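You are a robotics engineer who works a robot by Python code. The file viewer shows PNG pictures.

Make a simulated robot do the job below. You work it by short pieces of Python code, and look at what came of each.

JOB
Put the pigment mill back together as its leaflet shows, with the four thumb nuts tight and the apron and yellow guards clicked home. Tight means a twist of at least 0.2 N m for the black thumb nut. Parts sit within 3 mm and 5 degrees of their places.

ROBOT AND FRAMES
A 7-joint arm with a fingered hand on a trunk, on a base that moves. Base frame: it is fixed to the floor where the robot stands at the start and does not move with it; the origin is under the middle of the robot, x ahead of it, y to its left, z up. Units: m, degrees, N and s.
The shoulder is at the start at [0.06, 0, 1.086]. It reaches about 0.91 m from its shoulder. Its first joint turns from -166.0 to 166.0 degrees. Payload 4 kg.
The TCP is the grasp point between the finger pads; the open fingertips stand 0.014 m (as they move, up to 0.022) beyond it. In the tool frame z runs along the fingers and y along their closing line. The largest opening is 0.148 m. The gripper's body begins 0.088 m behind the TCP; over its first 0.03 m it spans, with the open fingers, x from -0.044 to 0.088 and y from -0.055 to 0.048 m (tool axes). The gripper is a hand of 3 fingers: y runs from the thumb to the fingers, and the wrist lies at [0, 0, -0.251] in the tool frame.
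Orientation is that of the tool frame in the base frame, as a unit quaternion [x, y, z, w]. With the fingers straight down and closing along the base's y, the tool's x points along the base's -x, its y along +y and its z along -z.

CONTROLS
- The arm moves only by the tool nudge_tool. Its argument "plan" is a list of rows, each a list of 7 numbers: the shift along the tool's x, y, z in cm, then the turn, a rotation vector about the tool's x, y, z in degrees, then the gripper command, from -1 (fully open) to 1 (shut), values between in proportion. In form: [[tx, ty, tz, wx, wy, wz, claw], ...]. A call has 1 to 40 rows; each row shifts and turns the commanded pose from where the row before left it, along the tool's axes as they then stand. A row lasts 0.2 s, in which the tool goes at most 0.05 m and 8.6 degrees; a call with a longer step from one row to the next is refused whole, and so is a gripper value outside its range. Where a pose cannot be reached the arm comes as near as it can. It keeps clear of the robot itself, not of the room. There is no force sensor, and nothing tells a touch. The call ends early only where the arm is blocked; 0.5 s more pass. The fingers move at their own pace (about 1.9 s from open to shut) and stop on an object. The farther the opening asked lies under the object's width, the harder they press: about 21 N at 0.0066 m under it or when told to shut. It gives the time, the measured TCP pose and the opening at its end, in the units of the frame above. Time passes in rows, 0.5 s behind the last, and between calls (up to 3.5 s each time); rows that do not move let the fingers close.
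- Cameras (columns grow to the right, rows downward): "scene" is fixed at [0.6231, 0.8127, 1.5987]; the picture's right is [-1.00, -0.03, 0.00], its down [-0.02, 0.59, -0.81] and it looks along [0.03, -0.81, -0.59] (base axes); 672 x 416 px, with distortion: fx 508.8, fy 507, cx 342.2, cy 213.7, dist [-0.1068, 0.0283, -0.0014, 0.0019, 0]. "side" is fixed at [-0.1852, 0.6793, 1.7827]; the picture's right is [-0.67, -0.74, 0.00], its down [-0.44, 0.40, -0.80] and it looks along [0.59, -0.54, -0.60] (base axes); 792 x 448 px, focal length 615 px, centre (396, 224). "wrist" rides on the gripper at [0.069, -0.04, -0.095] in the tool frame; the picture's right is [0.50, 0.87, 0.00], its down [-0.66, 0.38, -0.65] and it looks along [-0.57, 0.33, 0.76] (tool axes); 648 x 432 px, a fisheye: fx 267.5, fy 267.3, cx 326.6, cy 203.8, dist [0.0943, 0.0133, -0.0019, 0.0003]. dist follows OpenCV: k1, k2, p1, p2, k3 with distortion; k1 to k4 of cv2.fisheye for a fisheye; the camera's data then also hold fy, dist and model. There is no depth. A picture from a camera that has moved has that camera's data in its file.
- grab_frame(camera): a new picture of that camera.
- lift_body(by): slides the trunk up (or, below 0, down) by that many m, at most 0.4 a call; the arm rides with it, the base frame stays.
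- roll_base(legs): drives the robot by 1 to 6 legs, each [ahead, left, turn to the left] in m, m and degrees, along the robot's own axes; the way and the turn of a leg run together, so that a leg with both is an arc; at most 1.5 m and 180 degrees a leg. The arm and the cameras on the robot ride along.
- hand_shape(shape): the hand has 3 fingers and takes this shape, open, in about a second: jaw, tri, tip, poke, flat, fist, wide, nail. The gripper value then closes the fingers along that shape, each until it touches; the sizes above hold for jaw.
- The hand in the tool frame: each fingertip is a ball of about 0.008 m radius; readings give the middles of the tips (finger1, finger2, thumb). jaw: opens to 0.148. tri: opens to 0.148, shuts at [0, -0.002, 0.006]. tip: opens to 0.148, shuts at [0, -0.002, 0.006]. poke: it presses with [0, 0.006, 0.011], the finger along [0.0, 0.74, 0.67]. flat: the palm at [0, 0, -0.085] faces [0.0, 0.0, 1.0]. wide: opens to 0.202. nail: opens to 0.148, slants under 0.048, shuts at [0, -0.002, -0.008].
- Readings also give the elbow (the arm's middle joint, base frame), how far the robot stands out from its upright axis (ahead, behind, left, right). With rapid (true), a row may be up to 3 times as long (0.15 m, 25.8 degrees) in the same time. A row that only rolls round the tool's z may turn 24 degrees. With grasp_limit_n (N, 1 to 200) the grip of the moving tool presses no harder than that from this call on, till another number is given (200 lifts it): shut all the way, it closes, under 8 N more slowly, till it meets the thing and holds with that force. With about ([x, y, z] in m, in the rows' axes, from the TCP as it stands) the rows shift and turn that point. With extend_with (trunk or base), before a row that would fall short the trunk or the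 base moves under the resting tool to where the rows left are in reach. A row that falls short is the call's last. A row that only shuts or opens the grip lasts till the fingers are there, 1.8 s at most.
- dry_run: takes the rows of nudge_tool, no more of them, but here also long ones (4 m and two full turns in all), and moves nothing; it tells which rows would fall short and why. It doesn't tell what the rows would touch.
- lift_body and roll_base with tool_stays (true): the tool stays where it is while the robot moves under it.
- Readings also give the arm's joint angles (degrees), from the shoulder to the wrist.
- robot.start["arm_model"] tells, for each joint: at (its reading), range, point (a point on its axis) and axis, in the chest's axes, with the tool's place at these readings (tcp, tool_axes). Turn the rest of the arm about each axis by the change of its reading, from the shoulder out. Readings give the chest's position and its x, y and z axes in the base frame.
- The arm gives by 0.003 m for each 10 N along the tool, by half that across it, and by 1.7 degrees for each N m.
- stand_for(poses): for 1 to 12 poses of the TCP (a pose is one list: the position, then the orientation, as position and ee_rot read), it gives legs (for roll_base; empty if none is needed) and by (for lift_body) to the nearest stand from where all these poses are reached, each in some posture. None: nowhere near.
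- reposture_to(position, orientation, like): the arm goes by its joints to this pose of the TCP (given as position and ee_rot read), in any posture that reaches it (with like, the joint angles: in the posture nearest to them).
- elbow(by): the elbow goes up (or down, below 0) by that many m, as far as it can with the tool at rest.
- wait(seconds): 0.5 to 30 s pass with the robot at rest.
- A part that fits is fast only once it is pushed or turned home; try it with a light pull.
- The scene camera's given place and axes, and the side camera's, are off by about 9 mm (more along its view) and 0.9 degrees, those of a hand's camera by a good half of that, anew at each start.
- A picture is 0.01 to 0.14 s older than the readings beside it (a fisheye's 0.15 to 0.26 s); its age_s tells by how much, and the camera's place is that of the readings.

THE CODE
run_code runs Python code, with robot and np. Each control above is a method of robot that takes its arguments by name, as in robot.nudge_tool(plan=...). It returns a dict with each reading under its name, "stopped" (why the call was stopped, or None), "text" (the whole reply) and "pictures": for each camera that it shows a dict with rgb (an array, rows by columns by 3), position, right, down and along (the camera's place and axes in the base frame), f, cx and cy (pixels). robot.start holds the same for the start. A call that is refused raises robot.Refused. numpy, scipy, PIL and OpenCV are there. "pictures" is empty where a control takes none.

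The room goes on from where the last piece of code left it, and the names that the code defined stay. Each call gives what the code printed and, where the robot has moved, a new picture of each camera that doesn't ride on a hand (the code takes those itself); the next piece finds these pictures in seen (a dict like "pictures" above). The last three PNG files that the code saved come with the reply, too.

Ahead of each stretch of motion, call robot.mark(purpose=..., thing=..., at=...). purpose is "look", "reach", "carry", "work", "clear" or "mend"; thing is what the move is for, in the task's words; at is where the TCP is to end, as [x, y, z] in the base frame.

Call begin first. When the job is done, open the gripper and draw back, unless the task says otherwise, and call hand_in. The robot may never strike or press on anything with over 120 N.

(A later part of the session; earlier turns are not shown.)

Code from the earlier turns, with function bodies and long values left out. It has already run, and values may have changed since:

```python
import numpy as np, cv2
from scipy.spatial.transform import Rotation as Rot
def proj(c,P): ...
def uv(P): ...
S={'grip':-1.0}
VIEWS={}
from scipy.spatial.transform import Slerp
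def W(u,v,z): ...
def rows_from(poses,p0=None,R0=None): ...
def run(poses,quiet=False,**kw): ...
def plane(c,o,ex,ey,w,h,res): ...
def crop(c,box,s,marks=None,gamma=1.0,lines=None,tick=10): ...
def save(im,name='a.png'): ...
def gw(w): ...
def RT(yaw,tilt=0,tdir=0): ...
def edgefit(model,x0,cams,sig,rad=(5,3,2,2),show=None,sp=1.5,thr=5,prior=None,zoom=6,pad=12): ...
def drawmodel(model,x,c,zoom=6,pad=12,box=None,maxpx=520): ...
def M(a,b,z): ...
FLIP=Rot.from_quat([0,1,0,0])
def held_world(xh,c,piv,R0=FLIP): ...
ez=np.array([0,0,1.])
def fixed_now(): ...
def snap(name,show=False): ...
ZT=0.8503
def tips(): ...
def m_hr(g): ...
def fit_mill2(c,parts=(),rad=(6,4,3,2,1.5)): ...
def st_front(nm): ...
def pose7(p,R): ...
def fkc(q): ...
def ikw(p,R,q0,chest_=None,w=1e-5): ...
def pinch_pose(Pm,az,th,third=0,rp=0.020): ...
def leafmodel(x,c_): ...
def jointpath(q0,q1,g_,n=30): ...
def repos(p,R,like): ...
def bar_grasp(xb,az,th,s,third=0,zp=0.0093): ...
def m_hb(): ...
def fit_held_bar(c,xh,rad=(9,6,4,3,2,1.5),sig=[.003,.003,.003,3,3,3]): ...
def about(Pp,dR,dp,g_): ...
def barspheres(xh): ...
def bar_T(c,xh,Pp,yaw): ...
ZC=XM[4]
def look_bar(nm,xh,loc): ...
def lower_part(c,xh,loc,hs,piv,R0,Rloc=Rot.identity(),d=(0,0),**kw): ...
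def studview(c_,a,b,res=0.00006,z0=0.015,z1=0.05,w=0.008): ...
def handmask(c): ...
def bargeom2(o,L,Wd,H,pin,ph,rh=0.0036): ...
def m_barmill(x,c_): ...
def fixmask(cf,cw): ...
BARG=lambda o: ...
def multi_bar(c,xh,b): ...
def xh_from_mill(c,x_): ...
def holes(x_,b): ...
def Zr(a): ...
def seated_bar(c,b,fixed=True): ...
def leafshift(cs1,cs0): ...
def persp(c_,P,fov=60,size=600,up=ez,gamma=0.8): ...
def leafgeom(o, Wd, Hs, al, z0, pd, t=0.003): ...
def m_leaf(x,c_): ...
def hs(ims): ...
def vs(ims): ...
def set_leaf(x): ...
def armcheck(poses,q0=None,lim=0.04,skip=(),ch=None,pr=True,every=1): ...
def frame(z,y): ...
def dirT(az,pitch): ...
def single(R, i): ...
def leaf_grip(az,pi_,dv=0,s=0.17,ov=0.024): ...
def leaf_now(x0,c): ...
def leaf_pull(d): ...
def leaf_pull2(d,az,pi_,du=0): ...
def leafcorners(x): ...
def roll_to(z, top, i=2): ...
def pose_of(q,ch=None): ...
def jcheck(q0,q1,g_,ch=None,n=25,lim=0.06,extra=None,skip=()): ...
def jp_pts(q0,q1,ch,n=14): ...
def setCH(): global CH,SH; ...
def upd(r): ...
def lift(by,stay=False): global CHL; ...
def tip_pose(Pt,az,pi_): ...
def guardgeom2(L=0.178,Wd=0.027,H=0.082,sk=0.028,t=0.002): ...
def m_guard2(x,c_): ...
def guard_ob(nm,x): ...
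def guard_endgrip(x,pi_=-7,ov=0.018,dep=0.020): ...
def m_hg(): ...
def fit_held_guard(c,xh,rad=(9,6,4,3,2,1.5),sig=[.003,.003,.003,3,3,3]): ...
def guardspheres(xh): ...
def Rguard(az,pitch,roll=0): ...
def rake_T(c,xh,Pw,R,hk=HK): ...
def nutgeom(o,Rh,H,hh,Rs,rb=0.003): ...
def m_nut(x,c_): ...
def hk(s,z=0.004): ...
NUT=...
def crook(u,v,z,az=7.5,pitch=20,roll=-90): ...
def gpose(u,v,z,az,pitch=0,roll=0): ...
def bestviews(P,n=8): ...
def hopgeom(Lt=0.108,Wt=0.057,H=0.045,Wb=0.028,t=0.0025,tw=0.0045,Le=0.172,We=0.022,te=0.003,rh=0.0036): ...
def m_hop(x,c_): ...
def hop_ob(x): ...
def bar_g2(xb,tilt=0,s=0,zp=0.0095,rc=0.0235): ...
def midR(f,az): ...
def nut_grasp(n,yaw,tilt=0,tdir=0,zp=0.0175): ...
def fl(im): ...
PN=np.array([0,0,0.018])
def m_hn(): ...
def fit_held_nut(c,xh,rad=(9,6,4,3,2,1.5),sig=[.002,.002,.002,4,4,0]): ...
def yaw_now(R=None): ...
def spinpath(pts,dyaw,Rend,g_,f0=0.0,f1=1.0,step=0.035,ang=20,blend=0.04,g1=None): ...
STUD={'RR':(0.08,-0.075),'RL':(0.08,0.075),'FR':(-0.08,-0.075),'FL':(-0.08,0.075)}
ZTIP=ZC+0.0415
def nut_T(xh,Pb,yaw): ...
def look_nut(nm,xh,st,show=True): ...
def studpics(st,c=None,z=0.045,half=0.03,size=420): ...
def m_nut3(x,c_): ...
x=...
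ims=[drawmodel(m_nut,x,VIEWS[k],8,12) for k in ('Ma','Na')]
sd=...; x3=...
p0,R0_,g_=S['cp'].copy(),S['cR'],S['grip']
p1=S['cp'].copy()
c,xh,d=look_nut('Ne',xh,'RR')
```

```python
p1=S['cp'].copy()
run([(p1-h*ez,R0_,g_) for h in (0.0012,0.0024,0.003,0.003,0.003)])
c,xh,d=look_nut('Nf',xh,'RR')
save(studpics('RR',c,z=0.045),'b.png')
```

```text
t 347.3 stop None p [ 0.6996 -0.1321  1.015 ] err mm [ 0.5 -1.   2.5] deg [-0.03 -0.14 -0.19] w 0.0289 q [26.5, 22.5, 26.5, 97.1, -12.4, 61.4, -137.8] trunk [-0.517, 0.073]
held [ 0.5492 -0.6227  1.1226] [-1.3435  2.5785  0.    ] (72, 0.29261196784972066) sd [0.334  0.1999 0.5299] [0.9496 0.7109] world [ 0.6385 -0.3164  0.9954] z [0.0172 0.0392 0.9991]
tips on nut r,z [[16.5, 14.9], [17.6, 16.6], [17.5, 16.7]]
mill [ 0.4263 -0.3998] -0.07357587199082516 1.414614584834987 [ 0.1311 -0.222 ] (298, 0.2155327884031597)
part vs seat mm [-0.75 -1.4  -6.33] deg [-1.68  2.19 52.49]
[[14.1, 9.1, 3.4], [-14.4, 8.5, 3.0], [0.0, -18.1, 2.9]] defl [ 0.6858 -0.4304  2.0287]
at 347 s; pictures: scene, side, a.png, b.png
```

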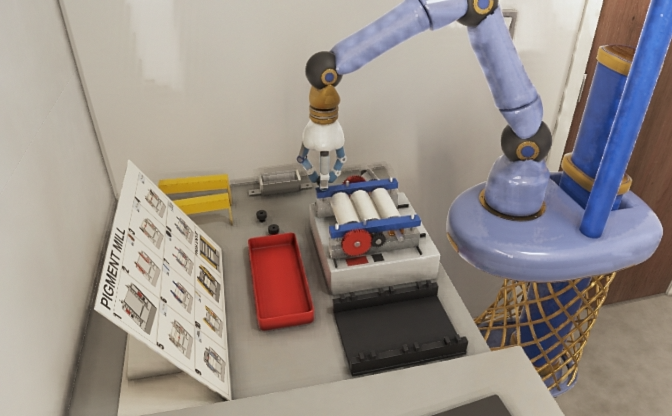

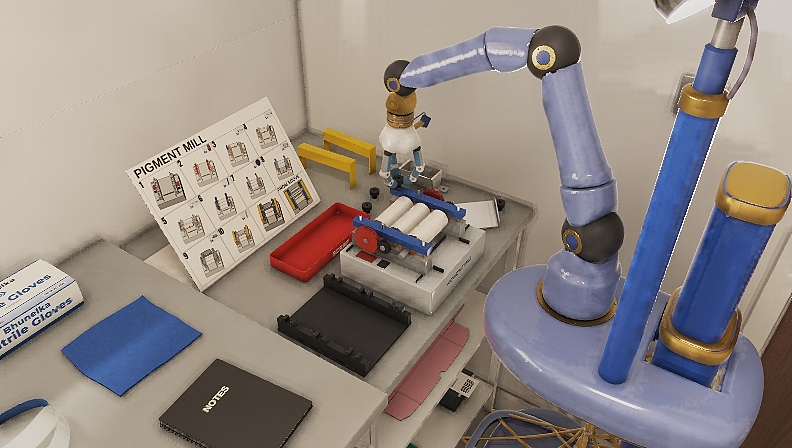

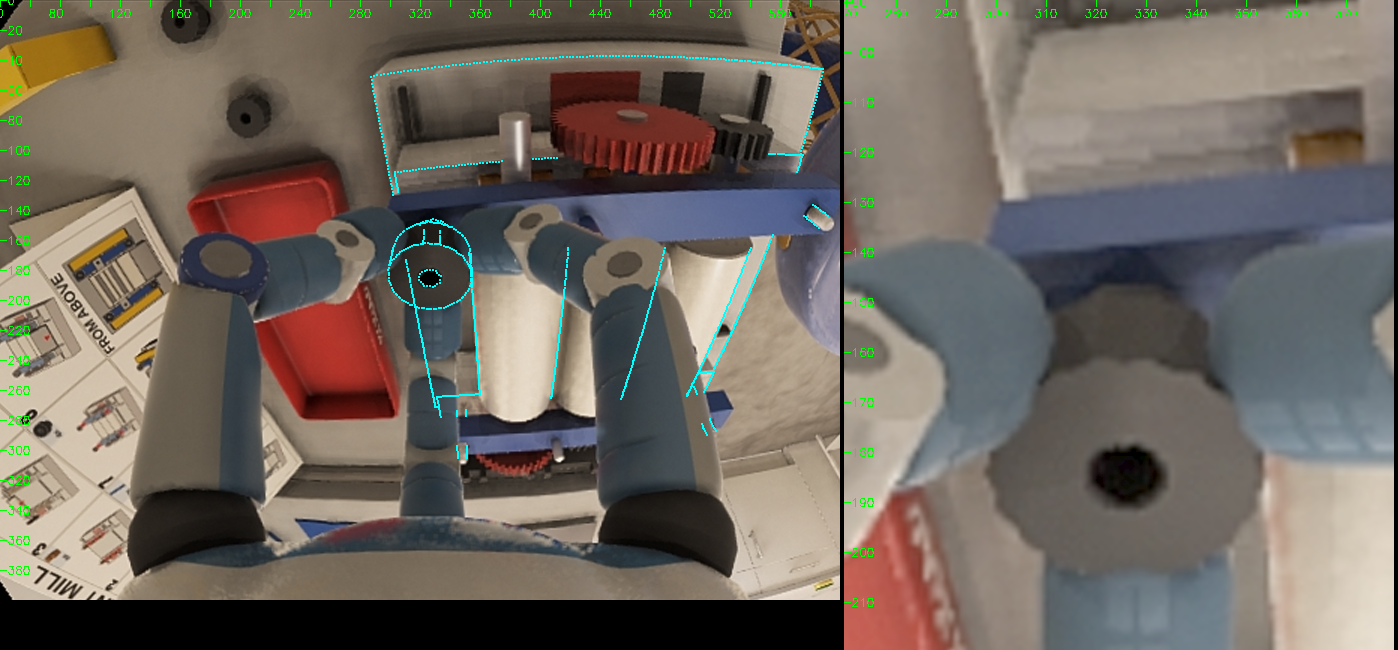

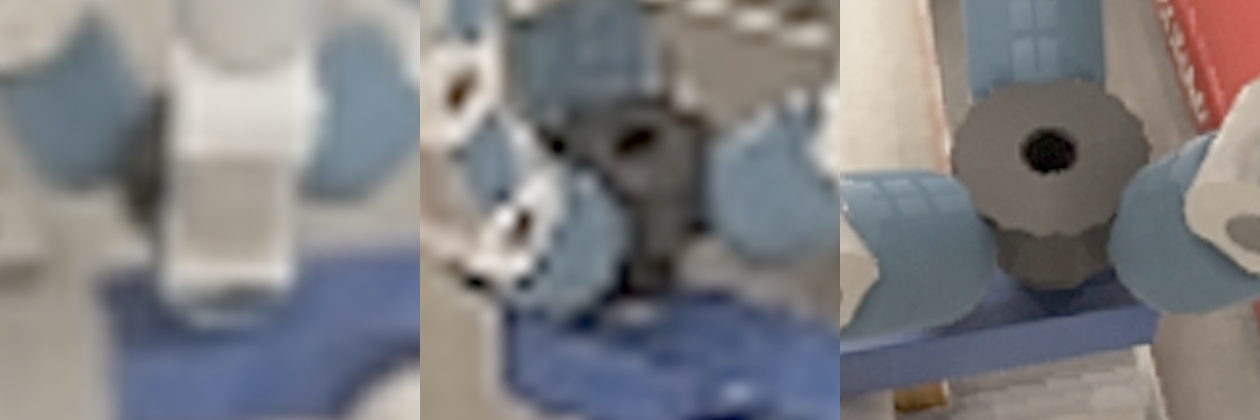

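```python
mp,mR_=c['mill']; AX=mp+mR_.apply(np.r_[STUD['RR'],0]); print(uv(AX),uv(c['P']),uv(c['cp']))
y0=yaw_now(); print(y0)
def turn_poses(y0,p,tot,g_,first=None,last=(16,8)):
    sg=np.sign(tot); lead=[8,16] if first is None else first; rest=abs(tot)-sum(lead)-sum(last); n=int(np.ceil(rest/23.9)); st=lead+[rest/n]*n+list(last)
    return [(p.copy(),RT(y0-sg*a),g_) for a in np.cumsum(st)]
pA=np.r_[AX[:2],1.0135]
lead=[(S['cp']+(pA-S['cp'])*f,Slerp([0,1],Rot.concatenate([S['cR'],RT(y0-16)]))(f),g_) for f in (0.5,1)]
ps=lead+turn_poses(y0-16,pA,284,g_,first=[16])
print(len(ps)); print(robot.dry_run(plan=rows_from(ps))['text'])
robot.mark(purpose='work',thing='first black thumb nut (screw it down)',at=[float(x) for x in pA-0.006*ez])
run(ps+[ps[-1]])
c,xh,d=look_nut('Ng',xh,'RR')
save(studpics('RR',c,z=0.045),'b.png')
```

```text
[ 0.6431 -0.3128  0.0016] [ 0.6386 -0.3148  1.0145] [ 0.6381 -0.3142  1.0125]
52.00314135022019
16
every row is in reach
fingertips at the last pose, as now bent (base frame): [[0.705, -0.145, 1.009], [0.688, -0.122, 1.009], [0.718, -0.117, 1.009]]
t 351.2 stop None p [ 0.7023 -0.1312  1.0132] err mm [-1.2 -2.9 -0.3] deg [-0.31  0.15 -0.07] w 0.0277 q [-16.8, 25.1, -30.2, 94.3, 13.4, 64.4, 141.3] trunk [-0.517, 0.073]
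held [-0.0663  1.815   1.9707] [-1.4475  2.4976  0.    ] (66, 0.28757792555273265) sd [0.3372 0.2548 0.5691] [1.1308 0.5459] world [ 0.6392 -0.3164  0.9934] z [0.0105 0.0537 0.9985]
tips on nut r,z [[16.5, 15.0], [18.5, 16.5], [16.6, 17.5]]
mill [-0.4285 -1.3389] 0.10781876021152315 0.7306201044558512 [-0.1997  0.2189] (204, 0.14661097394189737)
part vs seat mm [ 0.23 -0.94 -7.44] deg [ -1.54   3.06 112.48]
[[13.7, 11.2, 4.1], [-15.6, 11.8, 3.9], [0.0, -14.8, 2.9]] defl [-1.4184 -2.4915 -0.1326]
at 351 s; pictures: scene, side, a.png, b.png
```

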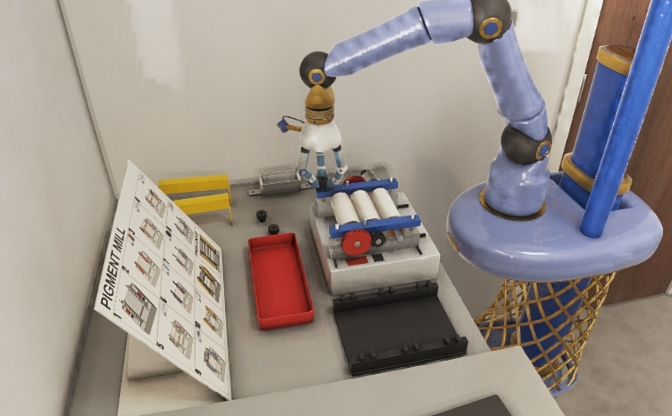

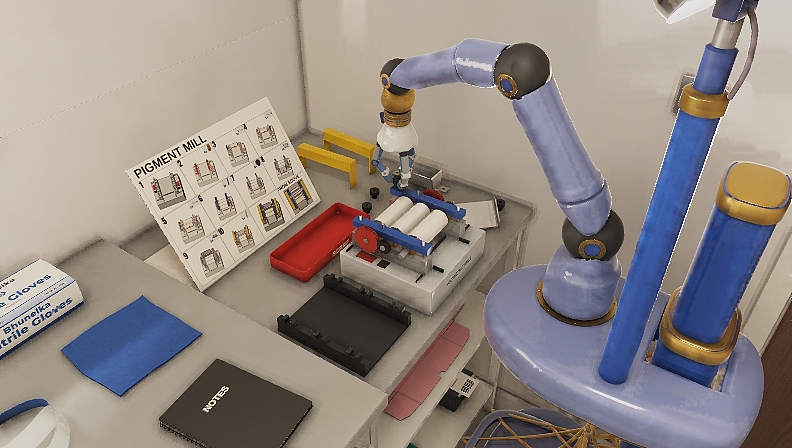

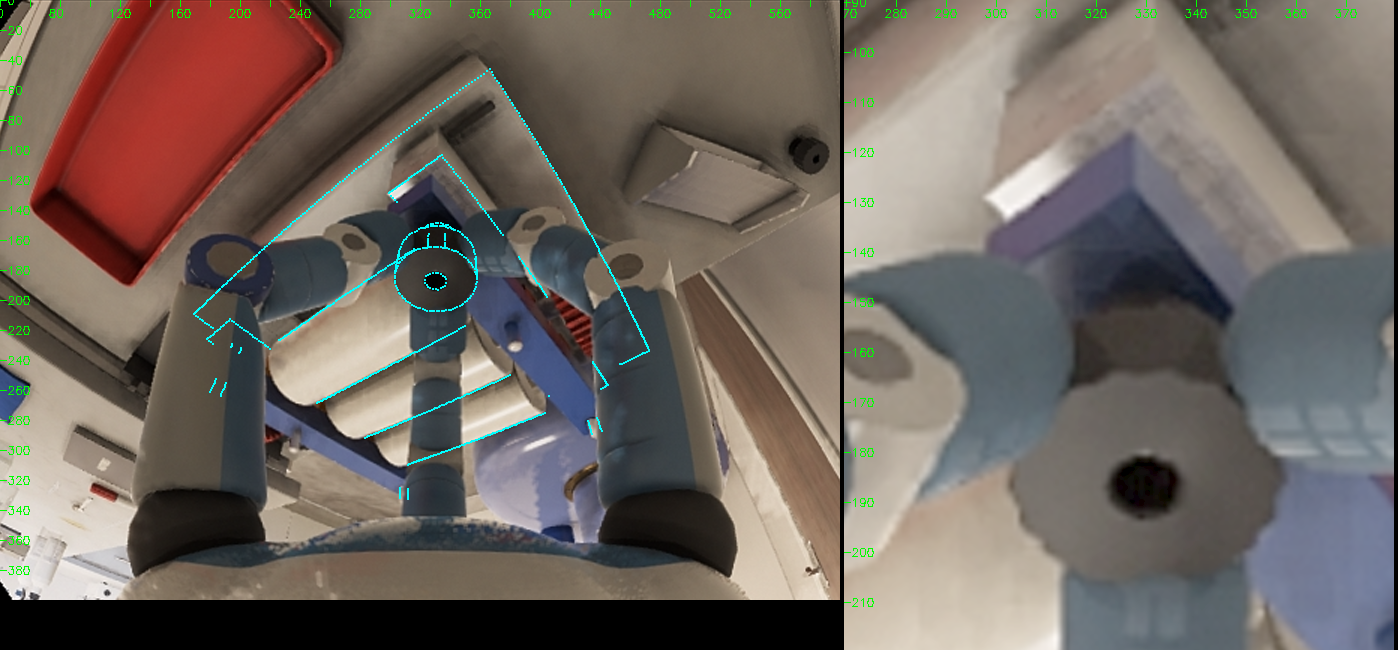

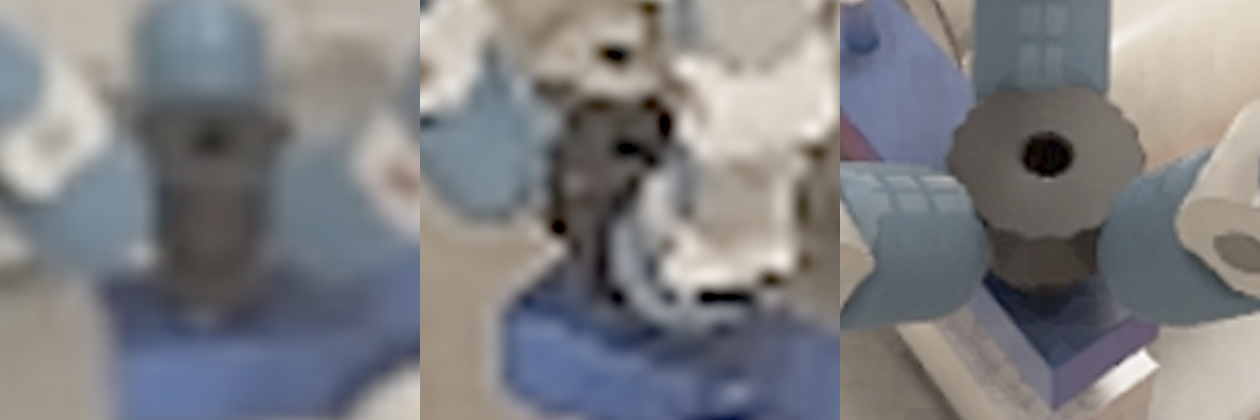

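```python
AX=W(0.6390,-0.3153,0); print(uv(M(*STUD['RR'],ZTIP)))
GO=gw(0.038); GC=gw(0.018)
def regrip(AX,zb,y_from,y_to):
    """open, wind the wrist back from y_from to y_to (y_to>y_from), close"""
    pO=np.r_[AX[:2],zb+0.0235]; pC=np.r_[AX[:2],zb+0.020]
    ps=[(pO-0.001*ez,RT(y_from),gw(0.030)),(pO,RT(y_from+8),GO)]+turn_poses(y_from+8,pO,-(y_to-y_from-8),GO,first=[16],last=(16,8))
    return ps+[((pO+pC)/2,RT(y_to),gw(0.026)),(pC,RT(y_to),GC)],pC
def nutstate(nm,st,show=False):
    c=snap(nm); T=np.array(S['r']['fingertips'])*1000
    x0=np.array([0,0,0.002,0,0,0]); c.pop('hm',None)
    x0[3:]=(c['Rt'].inv()*RT(yaw_now(c['Rt']))).as_rotvec(degrees=True)
    xh,sd=edgefit(m_hn(),x0,[c],[.002,.002,.002,0,0,0],rad=(7,4,3,2,1.5),sp=1.5); fit_mill2(c,m_hn()(xh,c)); p,R=held_world(xh,c,PN,FLIP); mp,mR_=c['mill']; d=mR_.inv().apply(p-mp)-np.r_[STUD[st],ZTIP]
    print('nut vs stud tip',np.round(d*1000,2),'world',np.round(uv(p),4),'held',np.round(xh[:3]*1000,1),'tip z',round(c['P'][2]*1000-T[:,2].mean(),1),'tips',tips(),'defl',np.round((c['P']-c['cp'])*1000,1),'twist',np.round((c['cR'].inv()*c['Rt']).as_rotvec(degrees=True),2))
    if show: save([crop(c,(250,100,410,250),4,gamma=0.6),drawmodel(m_hn(),xh,c,4,box=(250,100,410,250),maxpx=700)],'a.png')
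    return c,p,d
ps,pC=regrip(AX,0.9934,112,435)
ps+=turn_poses(435,pC,340,GC); print(len(ps)); print(robot.dry_run(plan=rows_from(ps))['text'])
run(ps)
c,p,d=nutstate('Nh','RR',True)
```

```text
[ 0.6391 -0.3144  1.0002]
36
every row is in reach
fingertips at the last pose, as now bent (base frame): [[0.695, -0.149, 1.008], [0.684, -0.122, 1.008], [0.715, -0.126, 1.009]]
t 358.9 stop None p [ 0.7012 -0.1315  1.0115] err mm [ 0.9  0.3 -1.9] deg [-0.25  0.04 -0.08] w 0.024 q [-19.8, 25.7, -34.5, 95.0, 15.6, 64.4, 156.3] trunk [-0.517, 0.073]
mill [ 0.4263 -0.5833] -0.4822556158219302 0.6022841709709604 [-0.1881  0.2576] (325, 0.2186458945344786)
nut vs stud tip [-0.57  0.98 -8.73] world [ 0.6385 -0.3145  0.9919] held [-1.2  1.1  1.2] tip z 1006.2 tips [[15.4, 7.7, 5.0], [-16.6, 9.6, 5.8], [-0.5, -15.6, 4.0]] defl [ 0.8 -0.1 -2.3] twist [-0.18  0.19  0.02]
at 359 s; pictures: scene, side, a.png
```

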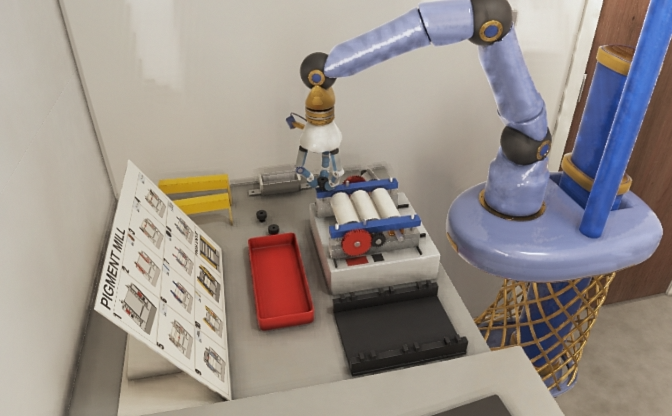

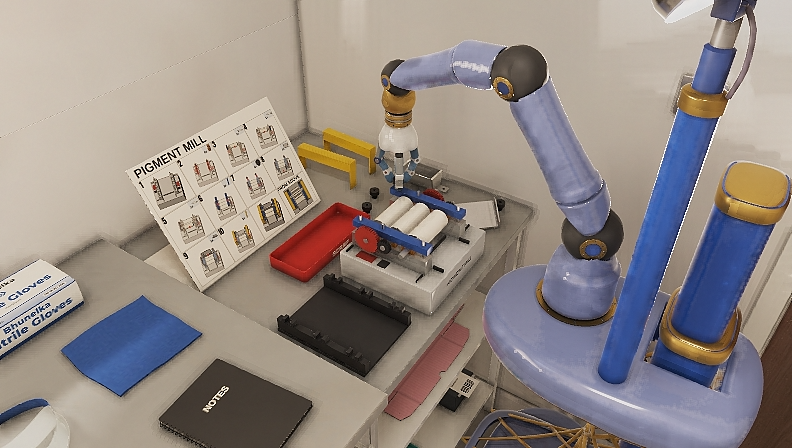

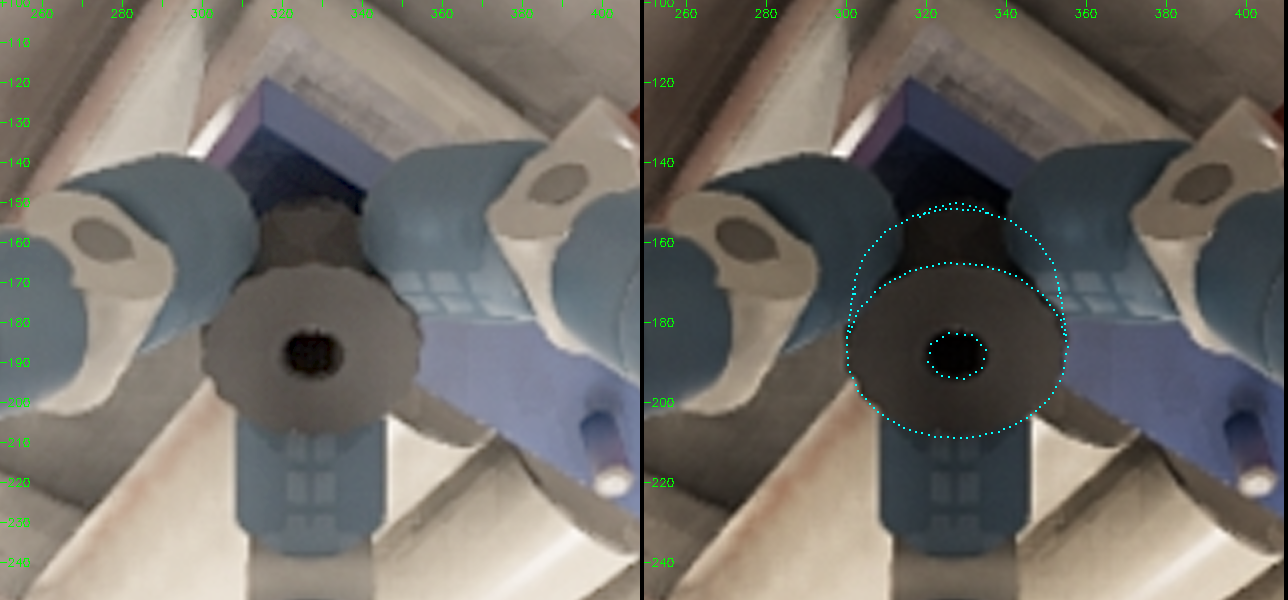

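```python
AX=W(0.6390,-0.3148,0)
def regrip(AX,zb,y_from,y_to,zo=0.0255,zc=0.0215):
    pO=np.r_[AX[:2],zb+zo]; pC=np.r_[AX[:2],zb+zc]
    ps=[(pO-0.002*ez,RT(y_from),gw(0.030)),(pO,RT(y_from+8),GO)]+turn_poses(y_from+8,pO,-(y_to-y_from-8),GO,first=[16],last=(16,8))
    return ps+[((pO+pC)/2,RT(y_to),gw(0.026)),(pC,RT(y_to),GC)],pC
ps,pC=regrip(AX,0.9912,95,435)
ps+=turn_poses(435,pC,340,GC)
run(ps)
c,p,d=nutstate('Ni','RR',True)
save(studpics('RR',c,z=0.04),'b.png')
```

```text
t 366.8 stop None p [ 0.7005 -0.1305  1.0104] err mm [ 0.4  0.9 -2.3] deg [-0.03  0.16  0.18] w 0.0254 q [-20.2, 25.7, -35.0, 95.2, 16.2, 64.2, 155.8] trunk [-0.517, 0.073]
mill [ 0.5804 -0.8962] -0.2456394548893458 1.0782373442320679 [-0.1476  0.2341] (320, 0.2262970429116975)
nut vs stud tip [-0.65  0.9  -9.95] world [ 0.6389 -0.3146  0.9912] held [0.4 0.7 1.6] tip z 1006.3 tips [[14.8, 9.1, 4.6], [-14.7, 9.6, 4.7], [0.2, -16.5, 4.3]] defl [ 0.4  0.8 -1.9] twist [-0.05 -0.1  -0.14]
at 367 s; pictures: scene, side, a.png, b.png
```

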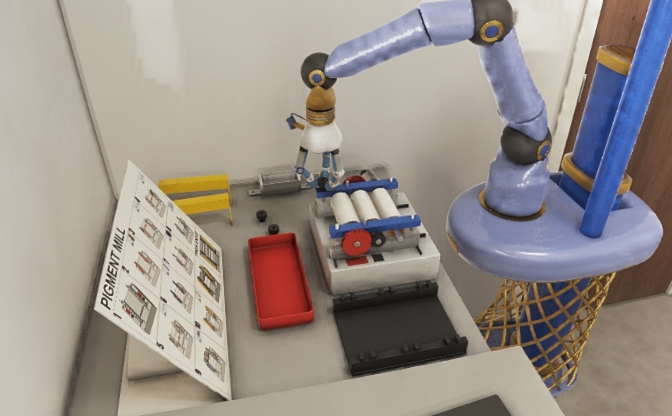

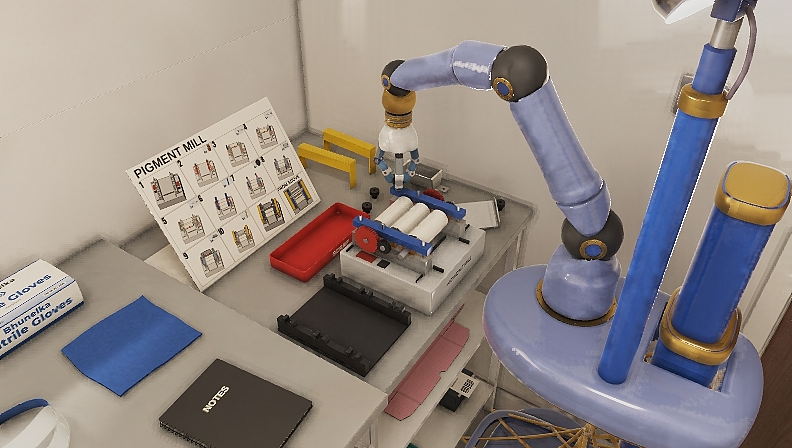

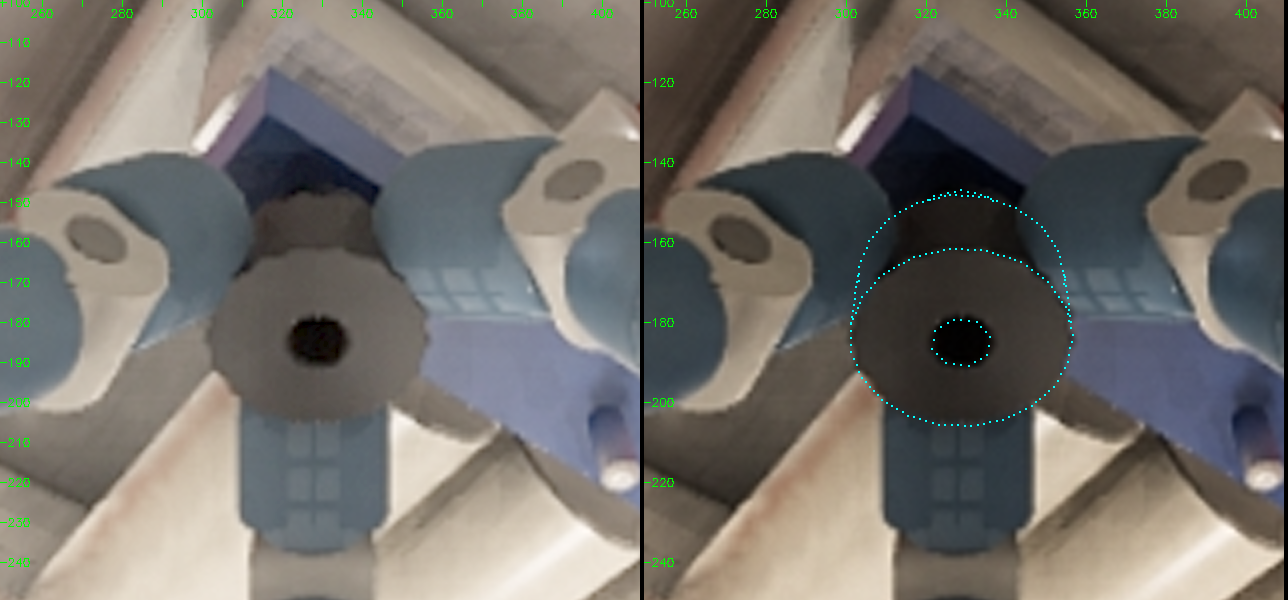

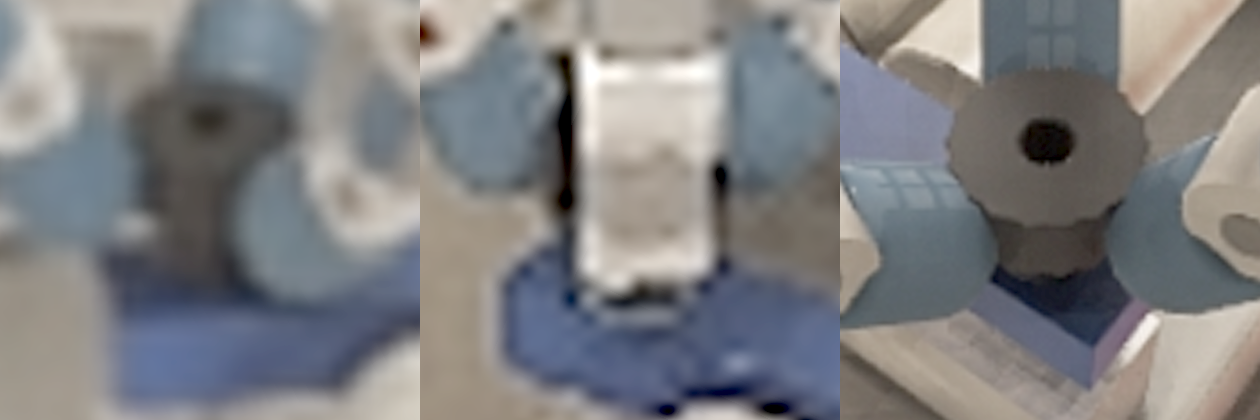

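```python
def lag():
    T=np.array(S['r']['fingertips']); A_=np.c_[2*T[:,:2],np.ones(3)]; cen=np.linalg.solve(A_,(T[:,:2]**2).sum(1))[:2]; a=np.degrees(np.arctan2(T[:,1]-cen[1],T[:,0]-cen[0]))-[30,150,-90]; a=(a+180)%360-180
    print('lag',np.round(a,1),'centre',np.round(cen*1000,1)); return a.mean()
lag()
ps,pC=regrip(AX,0.9897,95,435)
ps+=turn_poses(435,pC,340,GC)
run(ps); lag()
c,p,d=nutstate('Nj','RR',True)
```

```text
lag [-0.4 -1.6  1. ] centre [-0.1  0.6]
t 375.1 stop None p [ 0.6986 -0.1314  1.0088] err mm [-1.5 -0.  -2.4] deg [-0.09  0.07  0.02] w 0.0254 q [-20.5, 25.9, -35.4, 95.4, 16.3, 64.1, 155.8] trunk [-0.517, 0.073]
lag [-2.8 -0.7  1.5] centre [-0.2  0.3]
mill [ 0.3064 -0.5822] -0.3349650185897529 1.0577886931865927 [-0.0797  0.2399] (326, 0.23084660368674076)
nut vs stud tip [ -0.58   0.58 -11.28] world [ 0.6385 -0.3148  0.9897] held [ 0.1 -0.3  1.2] tip z 1004.0 tips [[14.7, 8.0, 6.0], [-14.7, 8.9, 4.4], [0.2, -16.5, 4.3]] defl [-0.8 -0.2 -2.3] twist [-0.14 -0.02  0.04]
at 375 s; pictures: scene, side, a.png
```

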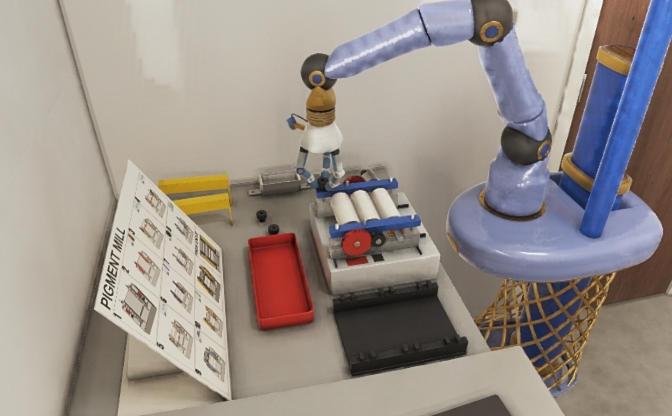

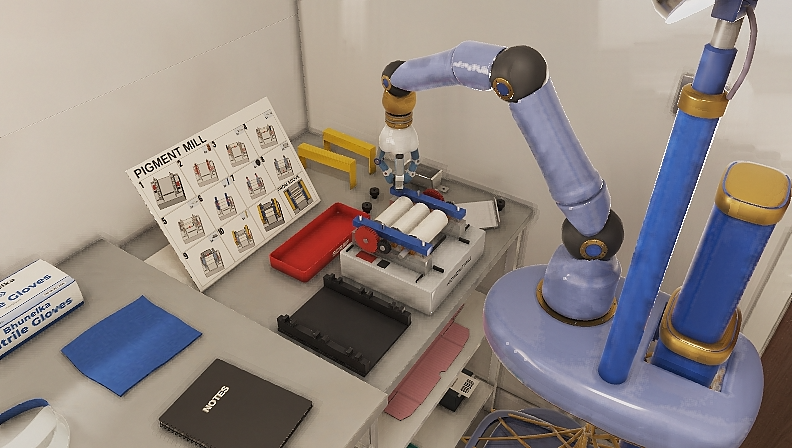

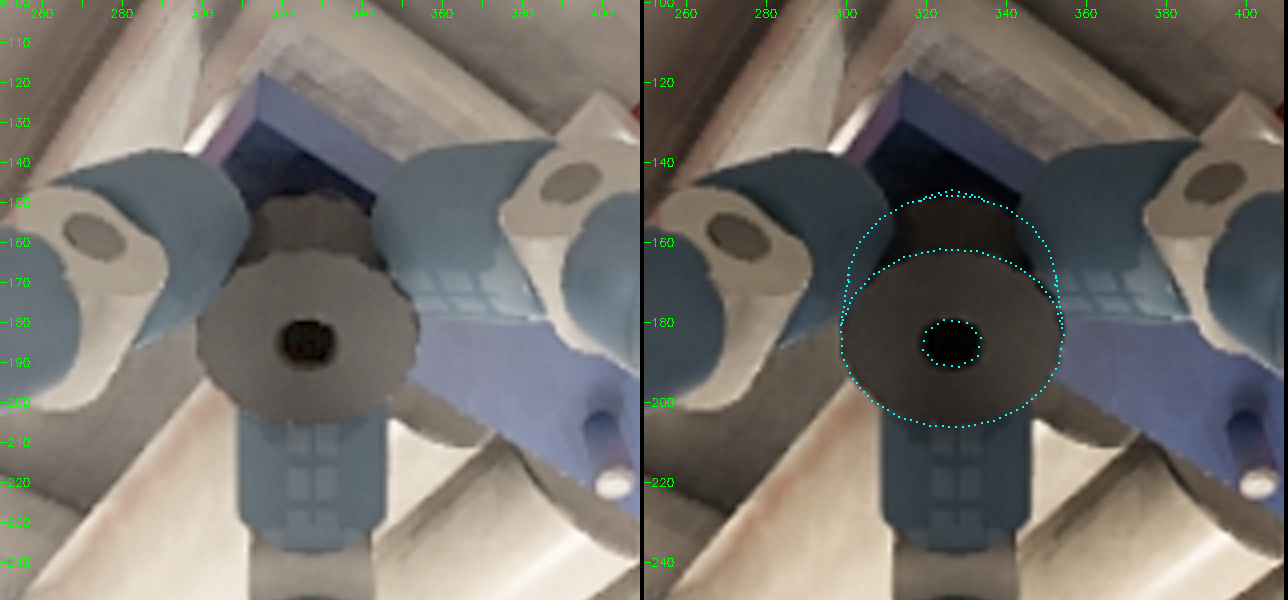

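```python
ps,pC=regrip(AX,0.9885,95,435)
ps+=turn_poses(435,pC,120,GC)
run(ps); lag()
c,p,d=nutstate('Nk','RR',True)
```

```text
t 381.5 stop None p [ 0.699  -0.132   1.0081] err mm [-1.1 -0.6 -1.9] deg [-0.08  0.14  0.08] w 0.0243 q [10.8, 22.4, 5.7, 95.7, -2.4, 62.1, -49.3] trunk [-0.517, 0.073]
lag [-5.3 -1.4 -0.9] centre [ 0.2 -0.2]
mill [ 2.0926 -0.3852] -0.4525497275249075 0.4929488135900097 [0.1624 0.0132] (267, 0.3302436741823242)
nut vs stud tip [ -1.5    0.85 -11.44] world [ 0.6391 -0.3146  0.989 ] held [-0.2  0.8  0.8] tip z 1003.1 tips [[16.0, 7.1, 4.8], [-14.7, 8.9, 4.4], [-0.1, -17.6, 5.0]] defl [-0.5 -0.4 -2.2] twist [ 0.05  0.11 -0.06]
at 381 s; pictures: scene, side, a.png
```

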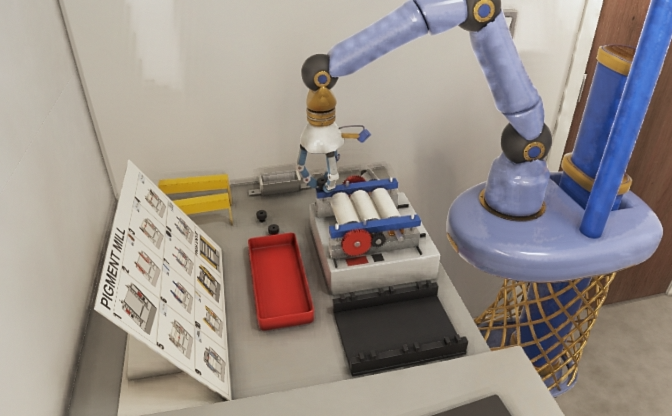

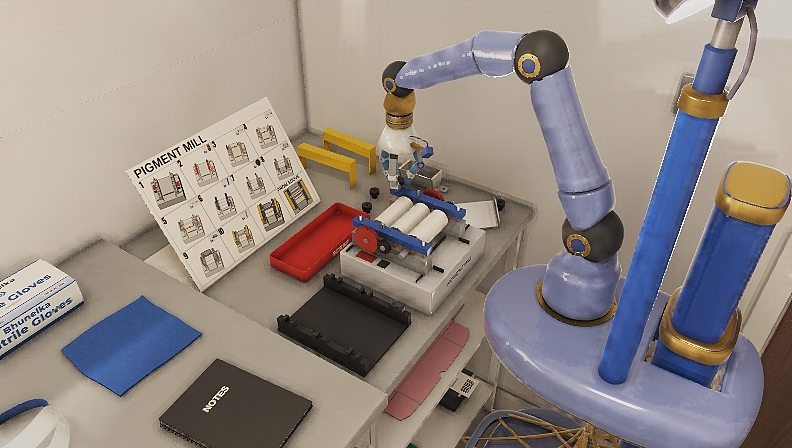

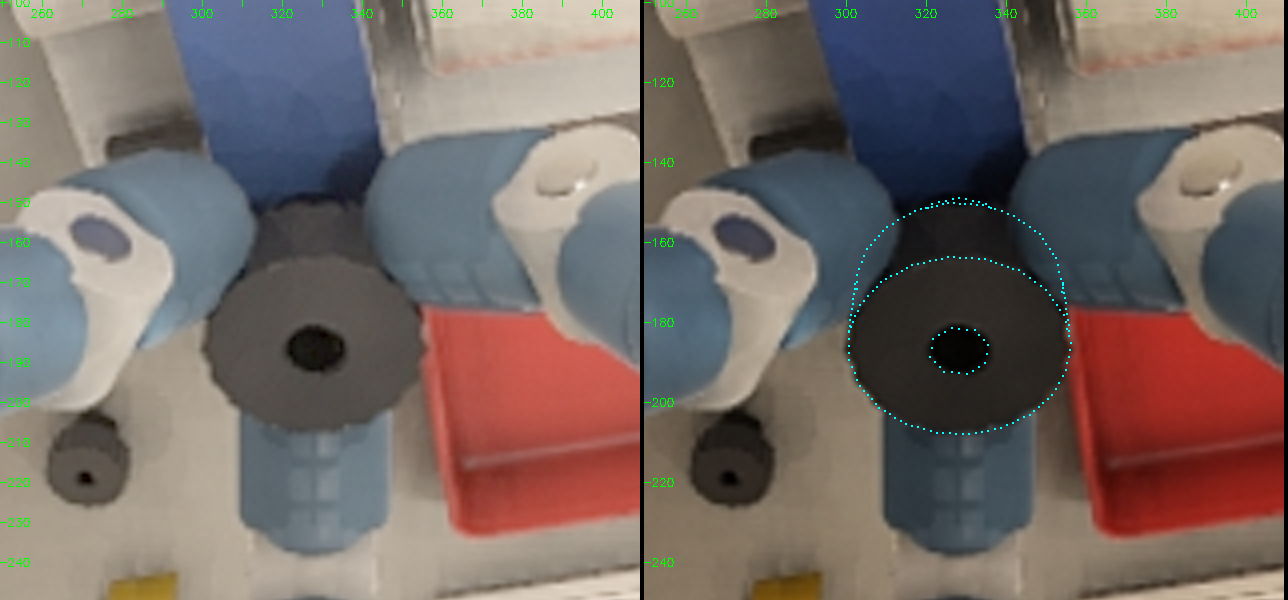

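```python
run(turn_poses(315,pC,110,GC)); lag()
c,p,d=nutstate('Nl','RR',True)
```

```text
t 383.3 stop None p [ 0.7    -0.1292  1.0077] err mm [-0.1  2.2 -2.3] deg [ 0.07  0.15 -0.1 ] w 0.0237 q [-4.9, 23.1, -14.3, 95.3, 6.3, 62.6, 54.1] trunk [-0.517, 0.073]
lag [1.5 4.5 3. ] centre [-1.  -0.1]
mill [-0.0309  0.8067] -0.23838625380883682 1.7398948248136323 [-0.024   0.4483] (285, 0.20486325971904576)
nut vs stud tip [ -0.66  -0.85 -11.92] world [ 0.6384 -0.3147  0.9894] held [-1.5  0.8  0.6] tip z 1003.2 tips [[13.9, 9.0, 4.0], [-16.8, 7.4, 5.5], [-0.1, -17.6, 5.0]] defl [-0.   1.5 -1.9] twist [ 0.12 -0.12  0.13]
at 383 s; pictures: scene, side, a.png
```

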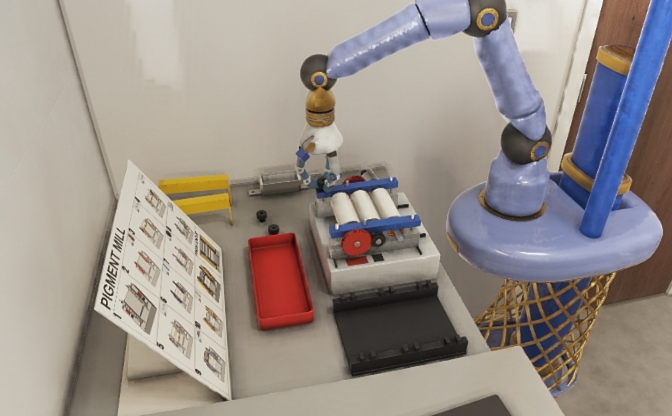

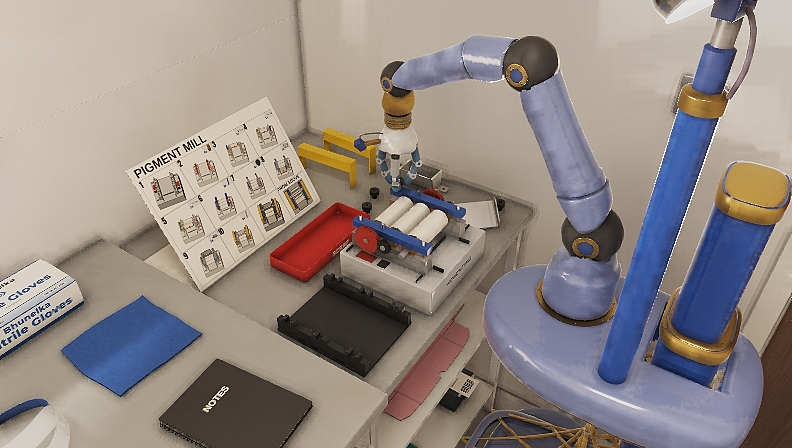

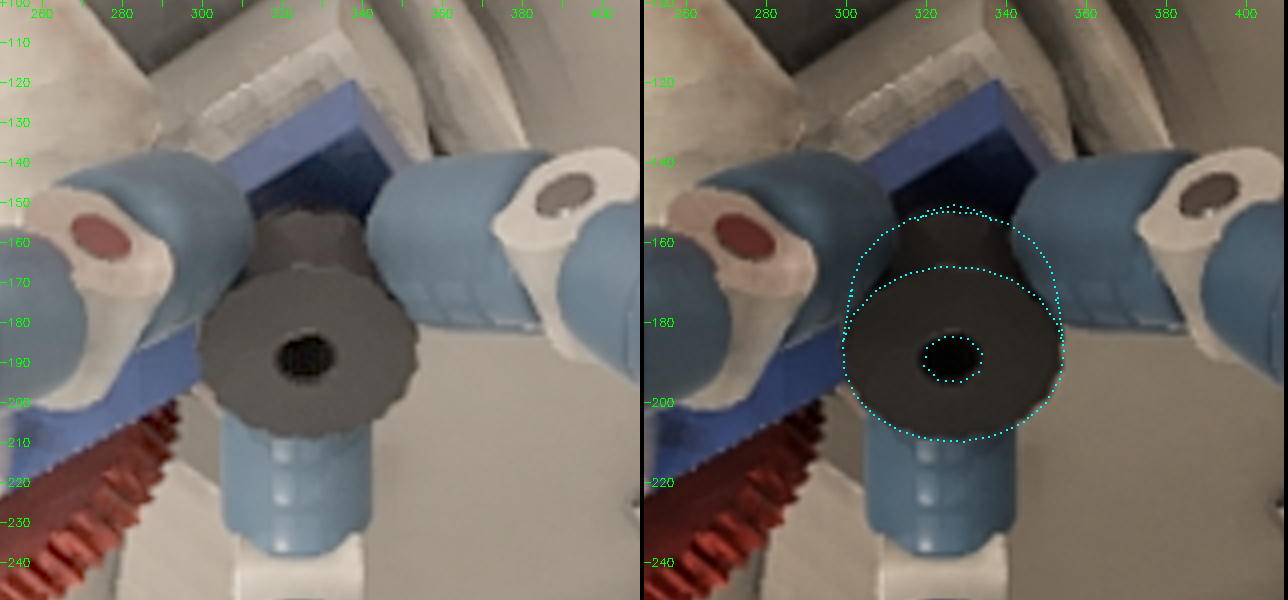

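```python
run(turn_poses(205,pC,110,GC)); lag()
c,p,d=nutstate('Nm','RR',True)
```

```text
t 385.2 stop None p [ 0.7015 -0.1314  1.0083] err mm [ 1.4 -0.  -1.7] deg [ 0.09 -0.07  0.02] w 0.0235 q [-22.1, 26.6, -37.7, 95.6, 17.9, 63.9, 154.5] trunk [-0.517, 0.073]
lag [-5.4  2.7  4.3] centre [-1.   1.6]
mill [ 0.0846 -0.3302] -0.19895508847419674 0.6888363958434934 [-0.1417  0.1744] (321, 0.21710328980646906)
nut vs stud tip [ -0.79   0.6  -11.87] world [ 0.6382 -0.3143  0.9889] held [-0.8  1.3  0.9] tip z 1002.9 tips [[14.4, 8.6, 5.0], [-16.0, 9.3, 4.6], [0.3, -15.3, 5.2]] defl [ 0.7  0.  -2.2] twist [ 0.05 -0.12 -0.02]
at 385 s; pictures: scene, side, a.png
```

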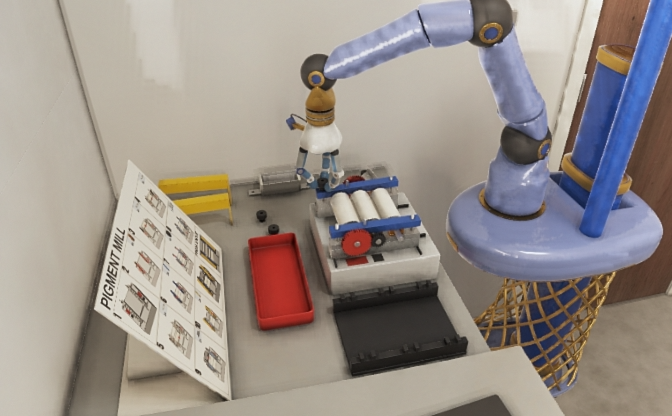

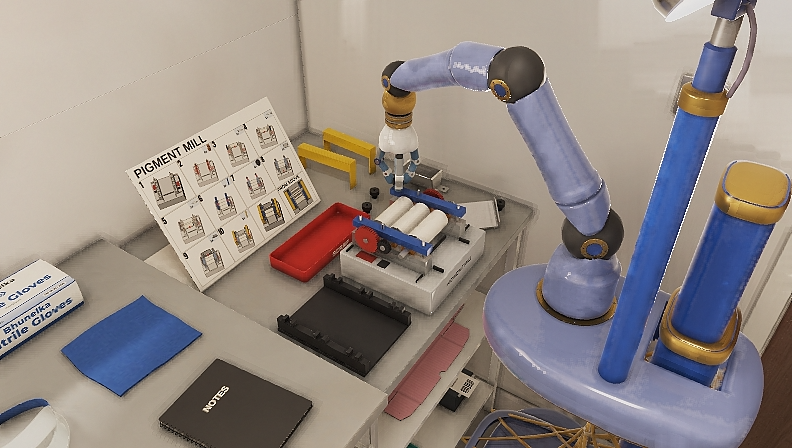

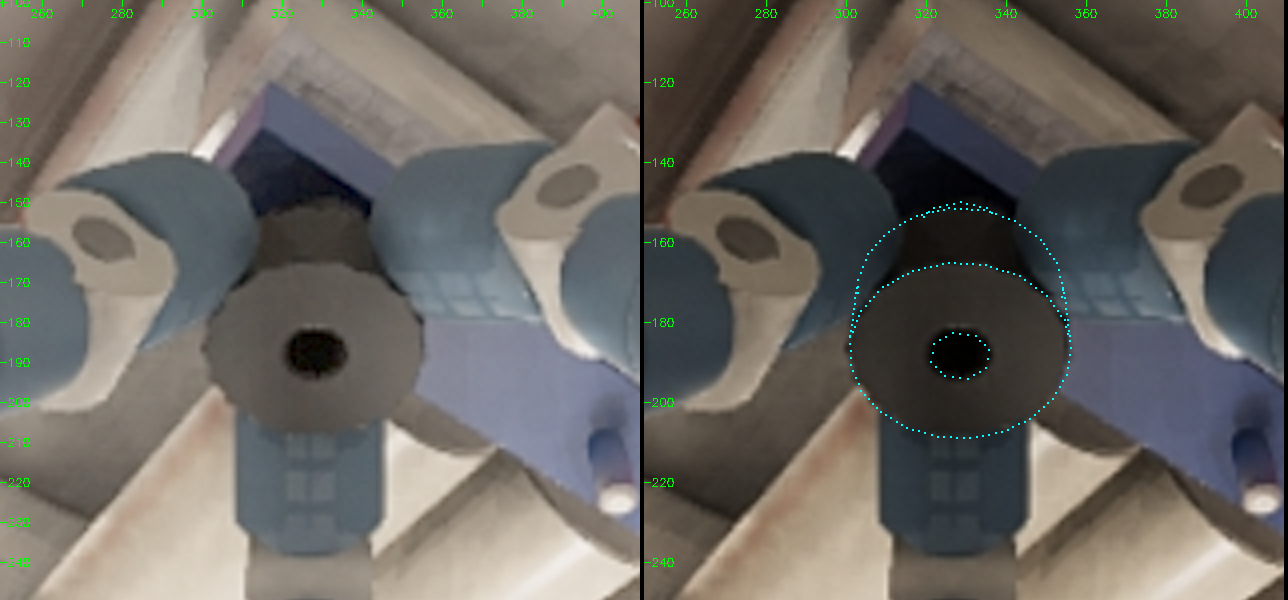

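```python
def nut_top(c,res=0.00008,half=0.017):
    x0=np.array([0,0,0.001,0,0,0]); c.pop('hm',None); x0[3:]=(c['Rt'].inv()*RT(yaw_now(c['Rt']))).as_rotvec(degrees=True)
    xh,sd=edgefit(m_hn(),x0,[c],[.002,.002,.002,0,0,0],rad=(7,4,3,2,1.5),sp=1.5); p,R=held_world(xh,c,PN,FLIP); top=p+R.apply([0,0,0.024]); ex,ey=R.apply([1,0,0]),R.apply([0,1,0])
    im=plane(c,top-half*ex+half*ey,ex,-ey,2*half,2*half,res)
    an=np.radians(np.arange(0,360,1.0)); rr=np.arange(0.011,0.0151,0.0001)
    P=top+(np.cos(an)[:,None,None]*ex+np.sin(an)[:,None,None]*ey)*rr[None,:,None]; q=proj(c,P.reshape(-1,3)).reshape(len(an),len(rr),2).astype(np.float32)
    pol=cv2.remap(c['rgb'].astype(np.float32),q[...,0],q[...,1],cv2.INTER_CUBIC); g=np.linalg.norm(np.gradient(pol,axis=1),axis=2); g=cv2.GaussianBlur(g,(0,0),1.0); w=g**4; r_=(w*rr).sum(1)/w.sum(1); wt=np.minimum(g.max(1),np.median(g.max(1)))
    from scipy.ndimage import gaussian_filter1d as gf
    e=np.clip(r_-gf(r_,15,mode='wrap'),-0.0005,0.0005); F={n:(e*wt*np.exp(-1j*n*an)).sum()/wt.sum()*2000 for n in range(10,25)}
    return (255*(im/255.)**0.6).astype(np.uint8),F
ims=[]
for k in ('Nc','Nf','Ng','Nh','Ni','Nj','Nk','Nl','Nm'):
    im,F=nut_top(VIEWS[k]); ims.append(im); n=sorted(F,key=lambda n:-abs(F[n]))[:3]; print(k,[(m,round(abs(F[m]),3),round(-np.degrees(np.angle(F[m]))/m,1)) for m in n])
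save(vs([hs(ims[:3]),hs(ims[3:6]),hs(ims[6:])]),'a.png')
```

```text
Nc [(10, np.float64(0.134), np.float64(-8.5)), (11, np.float64(0.129), np.float64(-0.5)), (15, np.float64(0.126), np.float64(5.4))]
Nf [(10, np.float64(0.136), np.float64(-5.6)), (18, np.float64(0.131), np.float64(-1.0)), (13, np.float64(0.125), np.float64(-7.3))]
Ng [(10, np.float64(0.141), np.float64(-7.3)), (11, np.float64(0.128), np.float64(1.9)), (15, np.float64(0.109), np.float64(6.5))]
Nh [(10, np.float64(0.165), np.float64(-5.3)), (18, np.float64(0.158), np.float64(9.0)), (17, np.float64(0.126), np.float64(8.2))]
Ni [(19, np.float64(0.152), np.float64(-9.3)), (22, np.float64(0.101), np.float64(6.2)), (10, np.float64(0.098), np.float64(-5.7))]
Nj [(18, np.float64(0.142), np.float64(8.4)), (10, np.float64(0.121), np.float64(-5.7)), (13, np.float64(0.11), np.float64(-1.0))]
Nk [(10, np.float64(0.152), np.float64(-6.3)), (18, np.float64(0.143), np.float64(0.4)), (14, np.float64(0.139), np.float64(-8.7))]
Nl [(18, np.float64(0.169), np.float64(-3.8)), (10, np.float64(0.142), np.float64(-7.1)), (14, np.float64(0.095), np.float64(-12.9))]
Nm [(19, np.float64(0.098), np.float64(9.2)), (13, np.float64(0.088), np.float64(11.2)), (14, np.float64(0.088), np.float64(-9.9))]
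at 385 s; pictures: a.png
```

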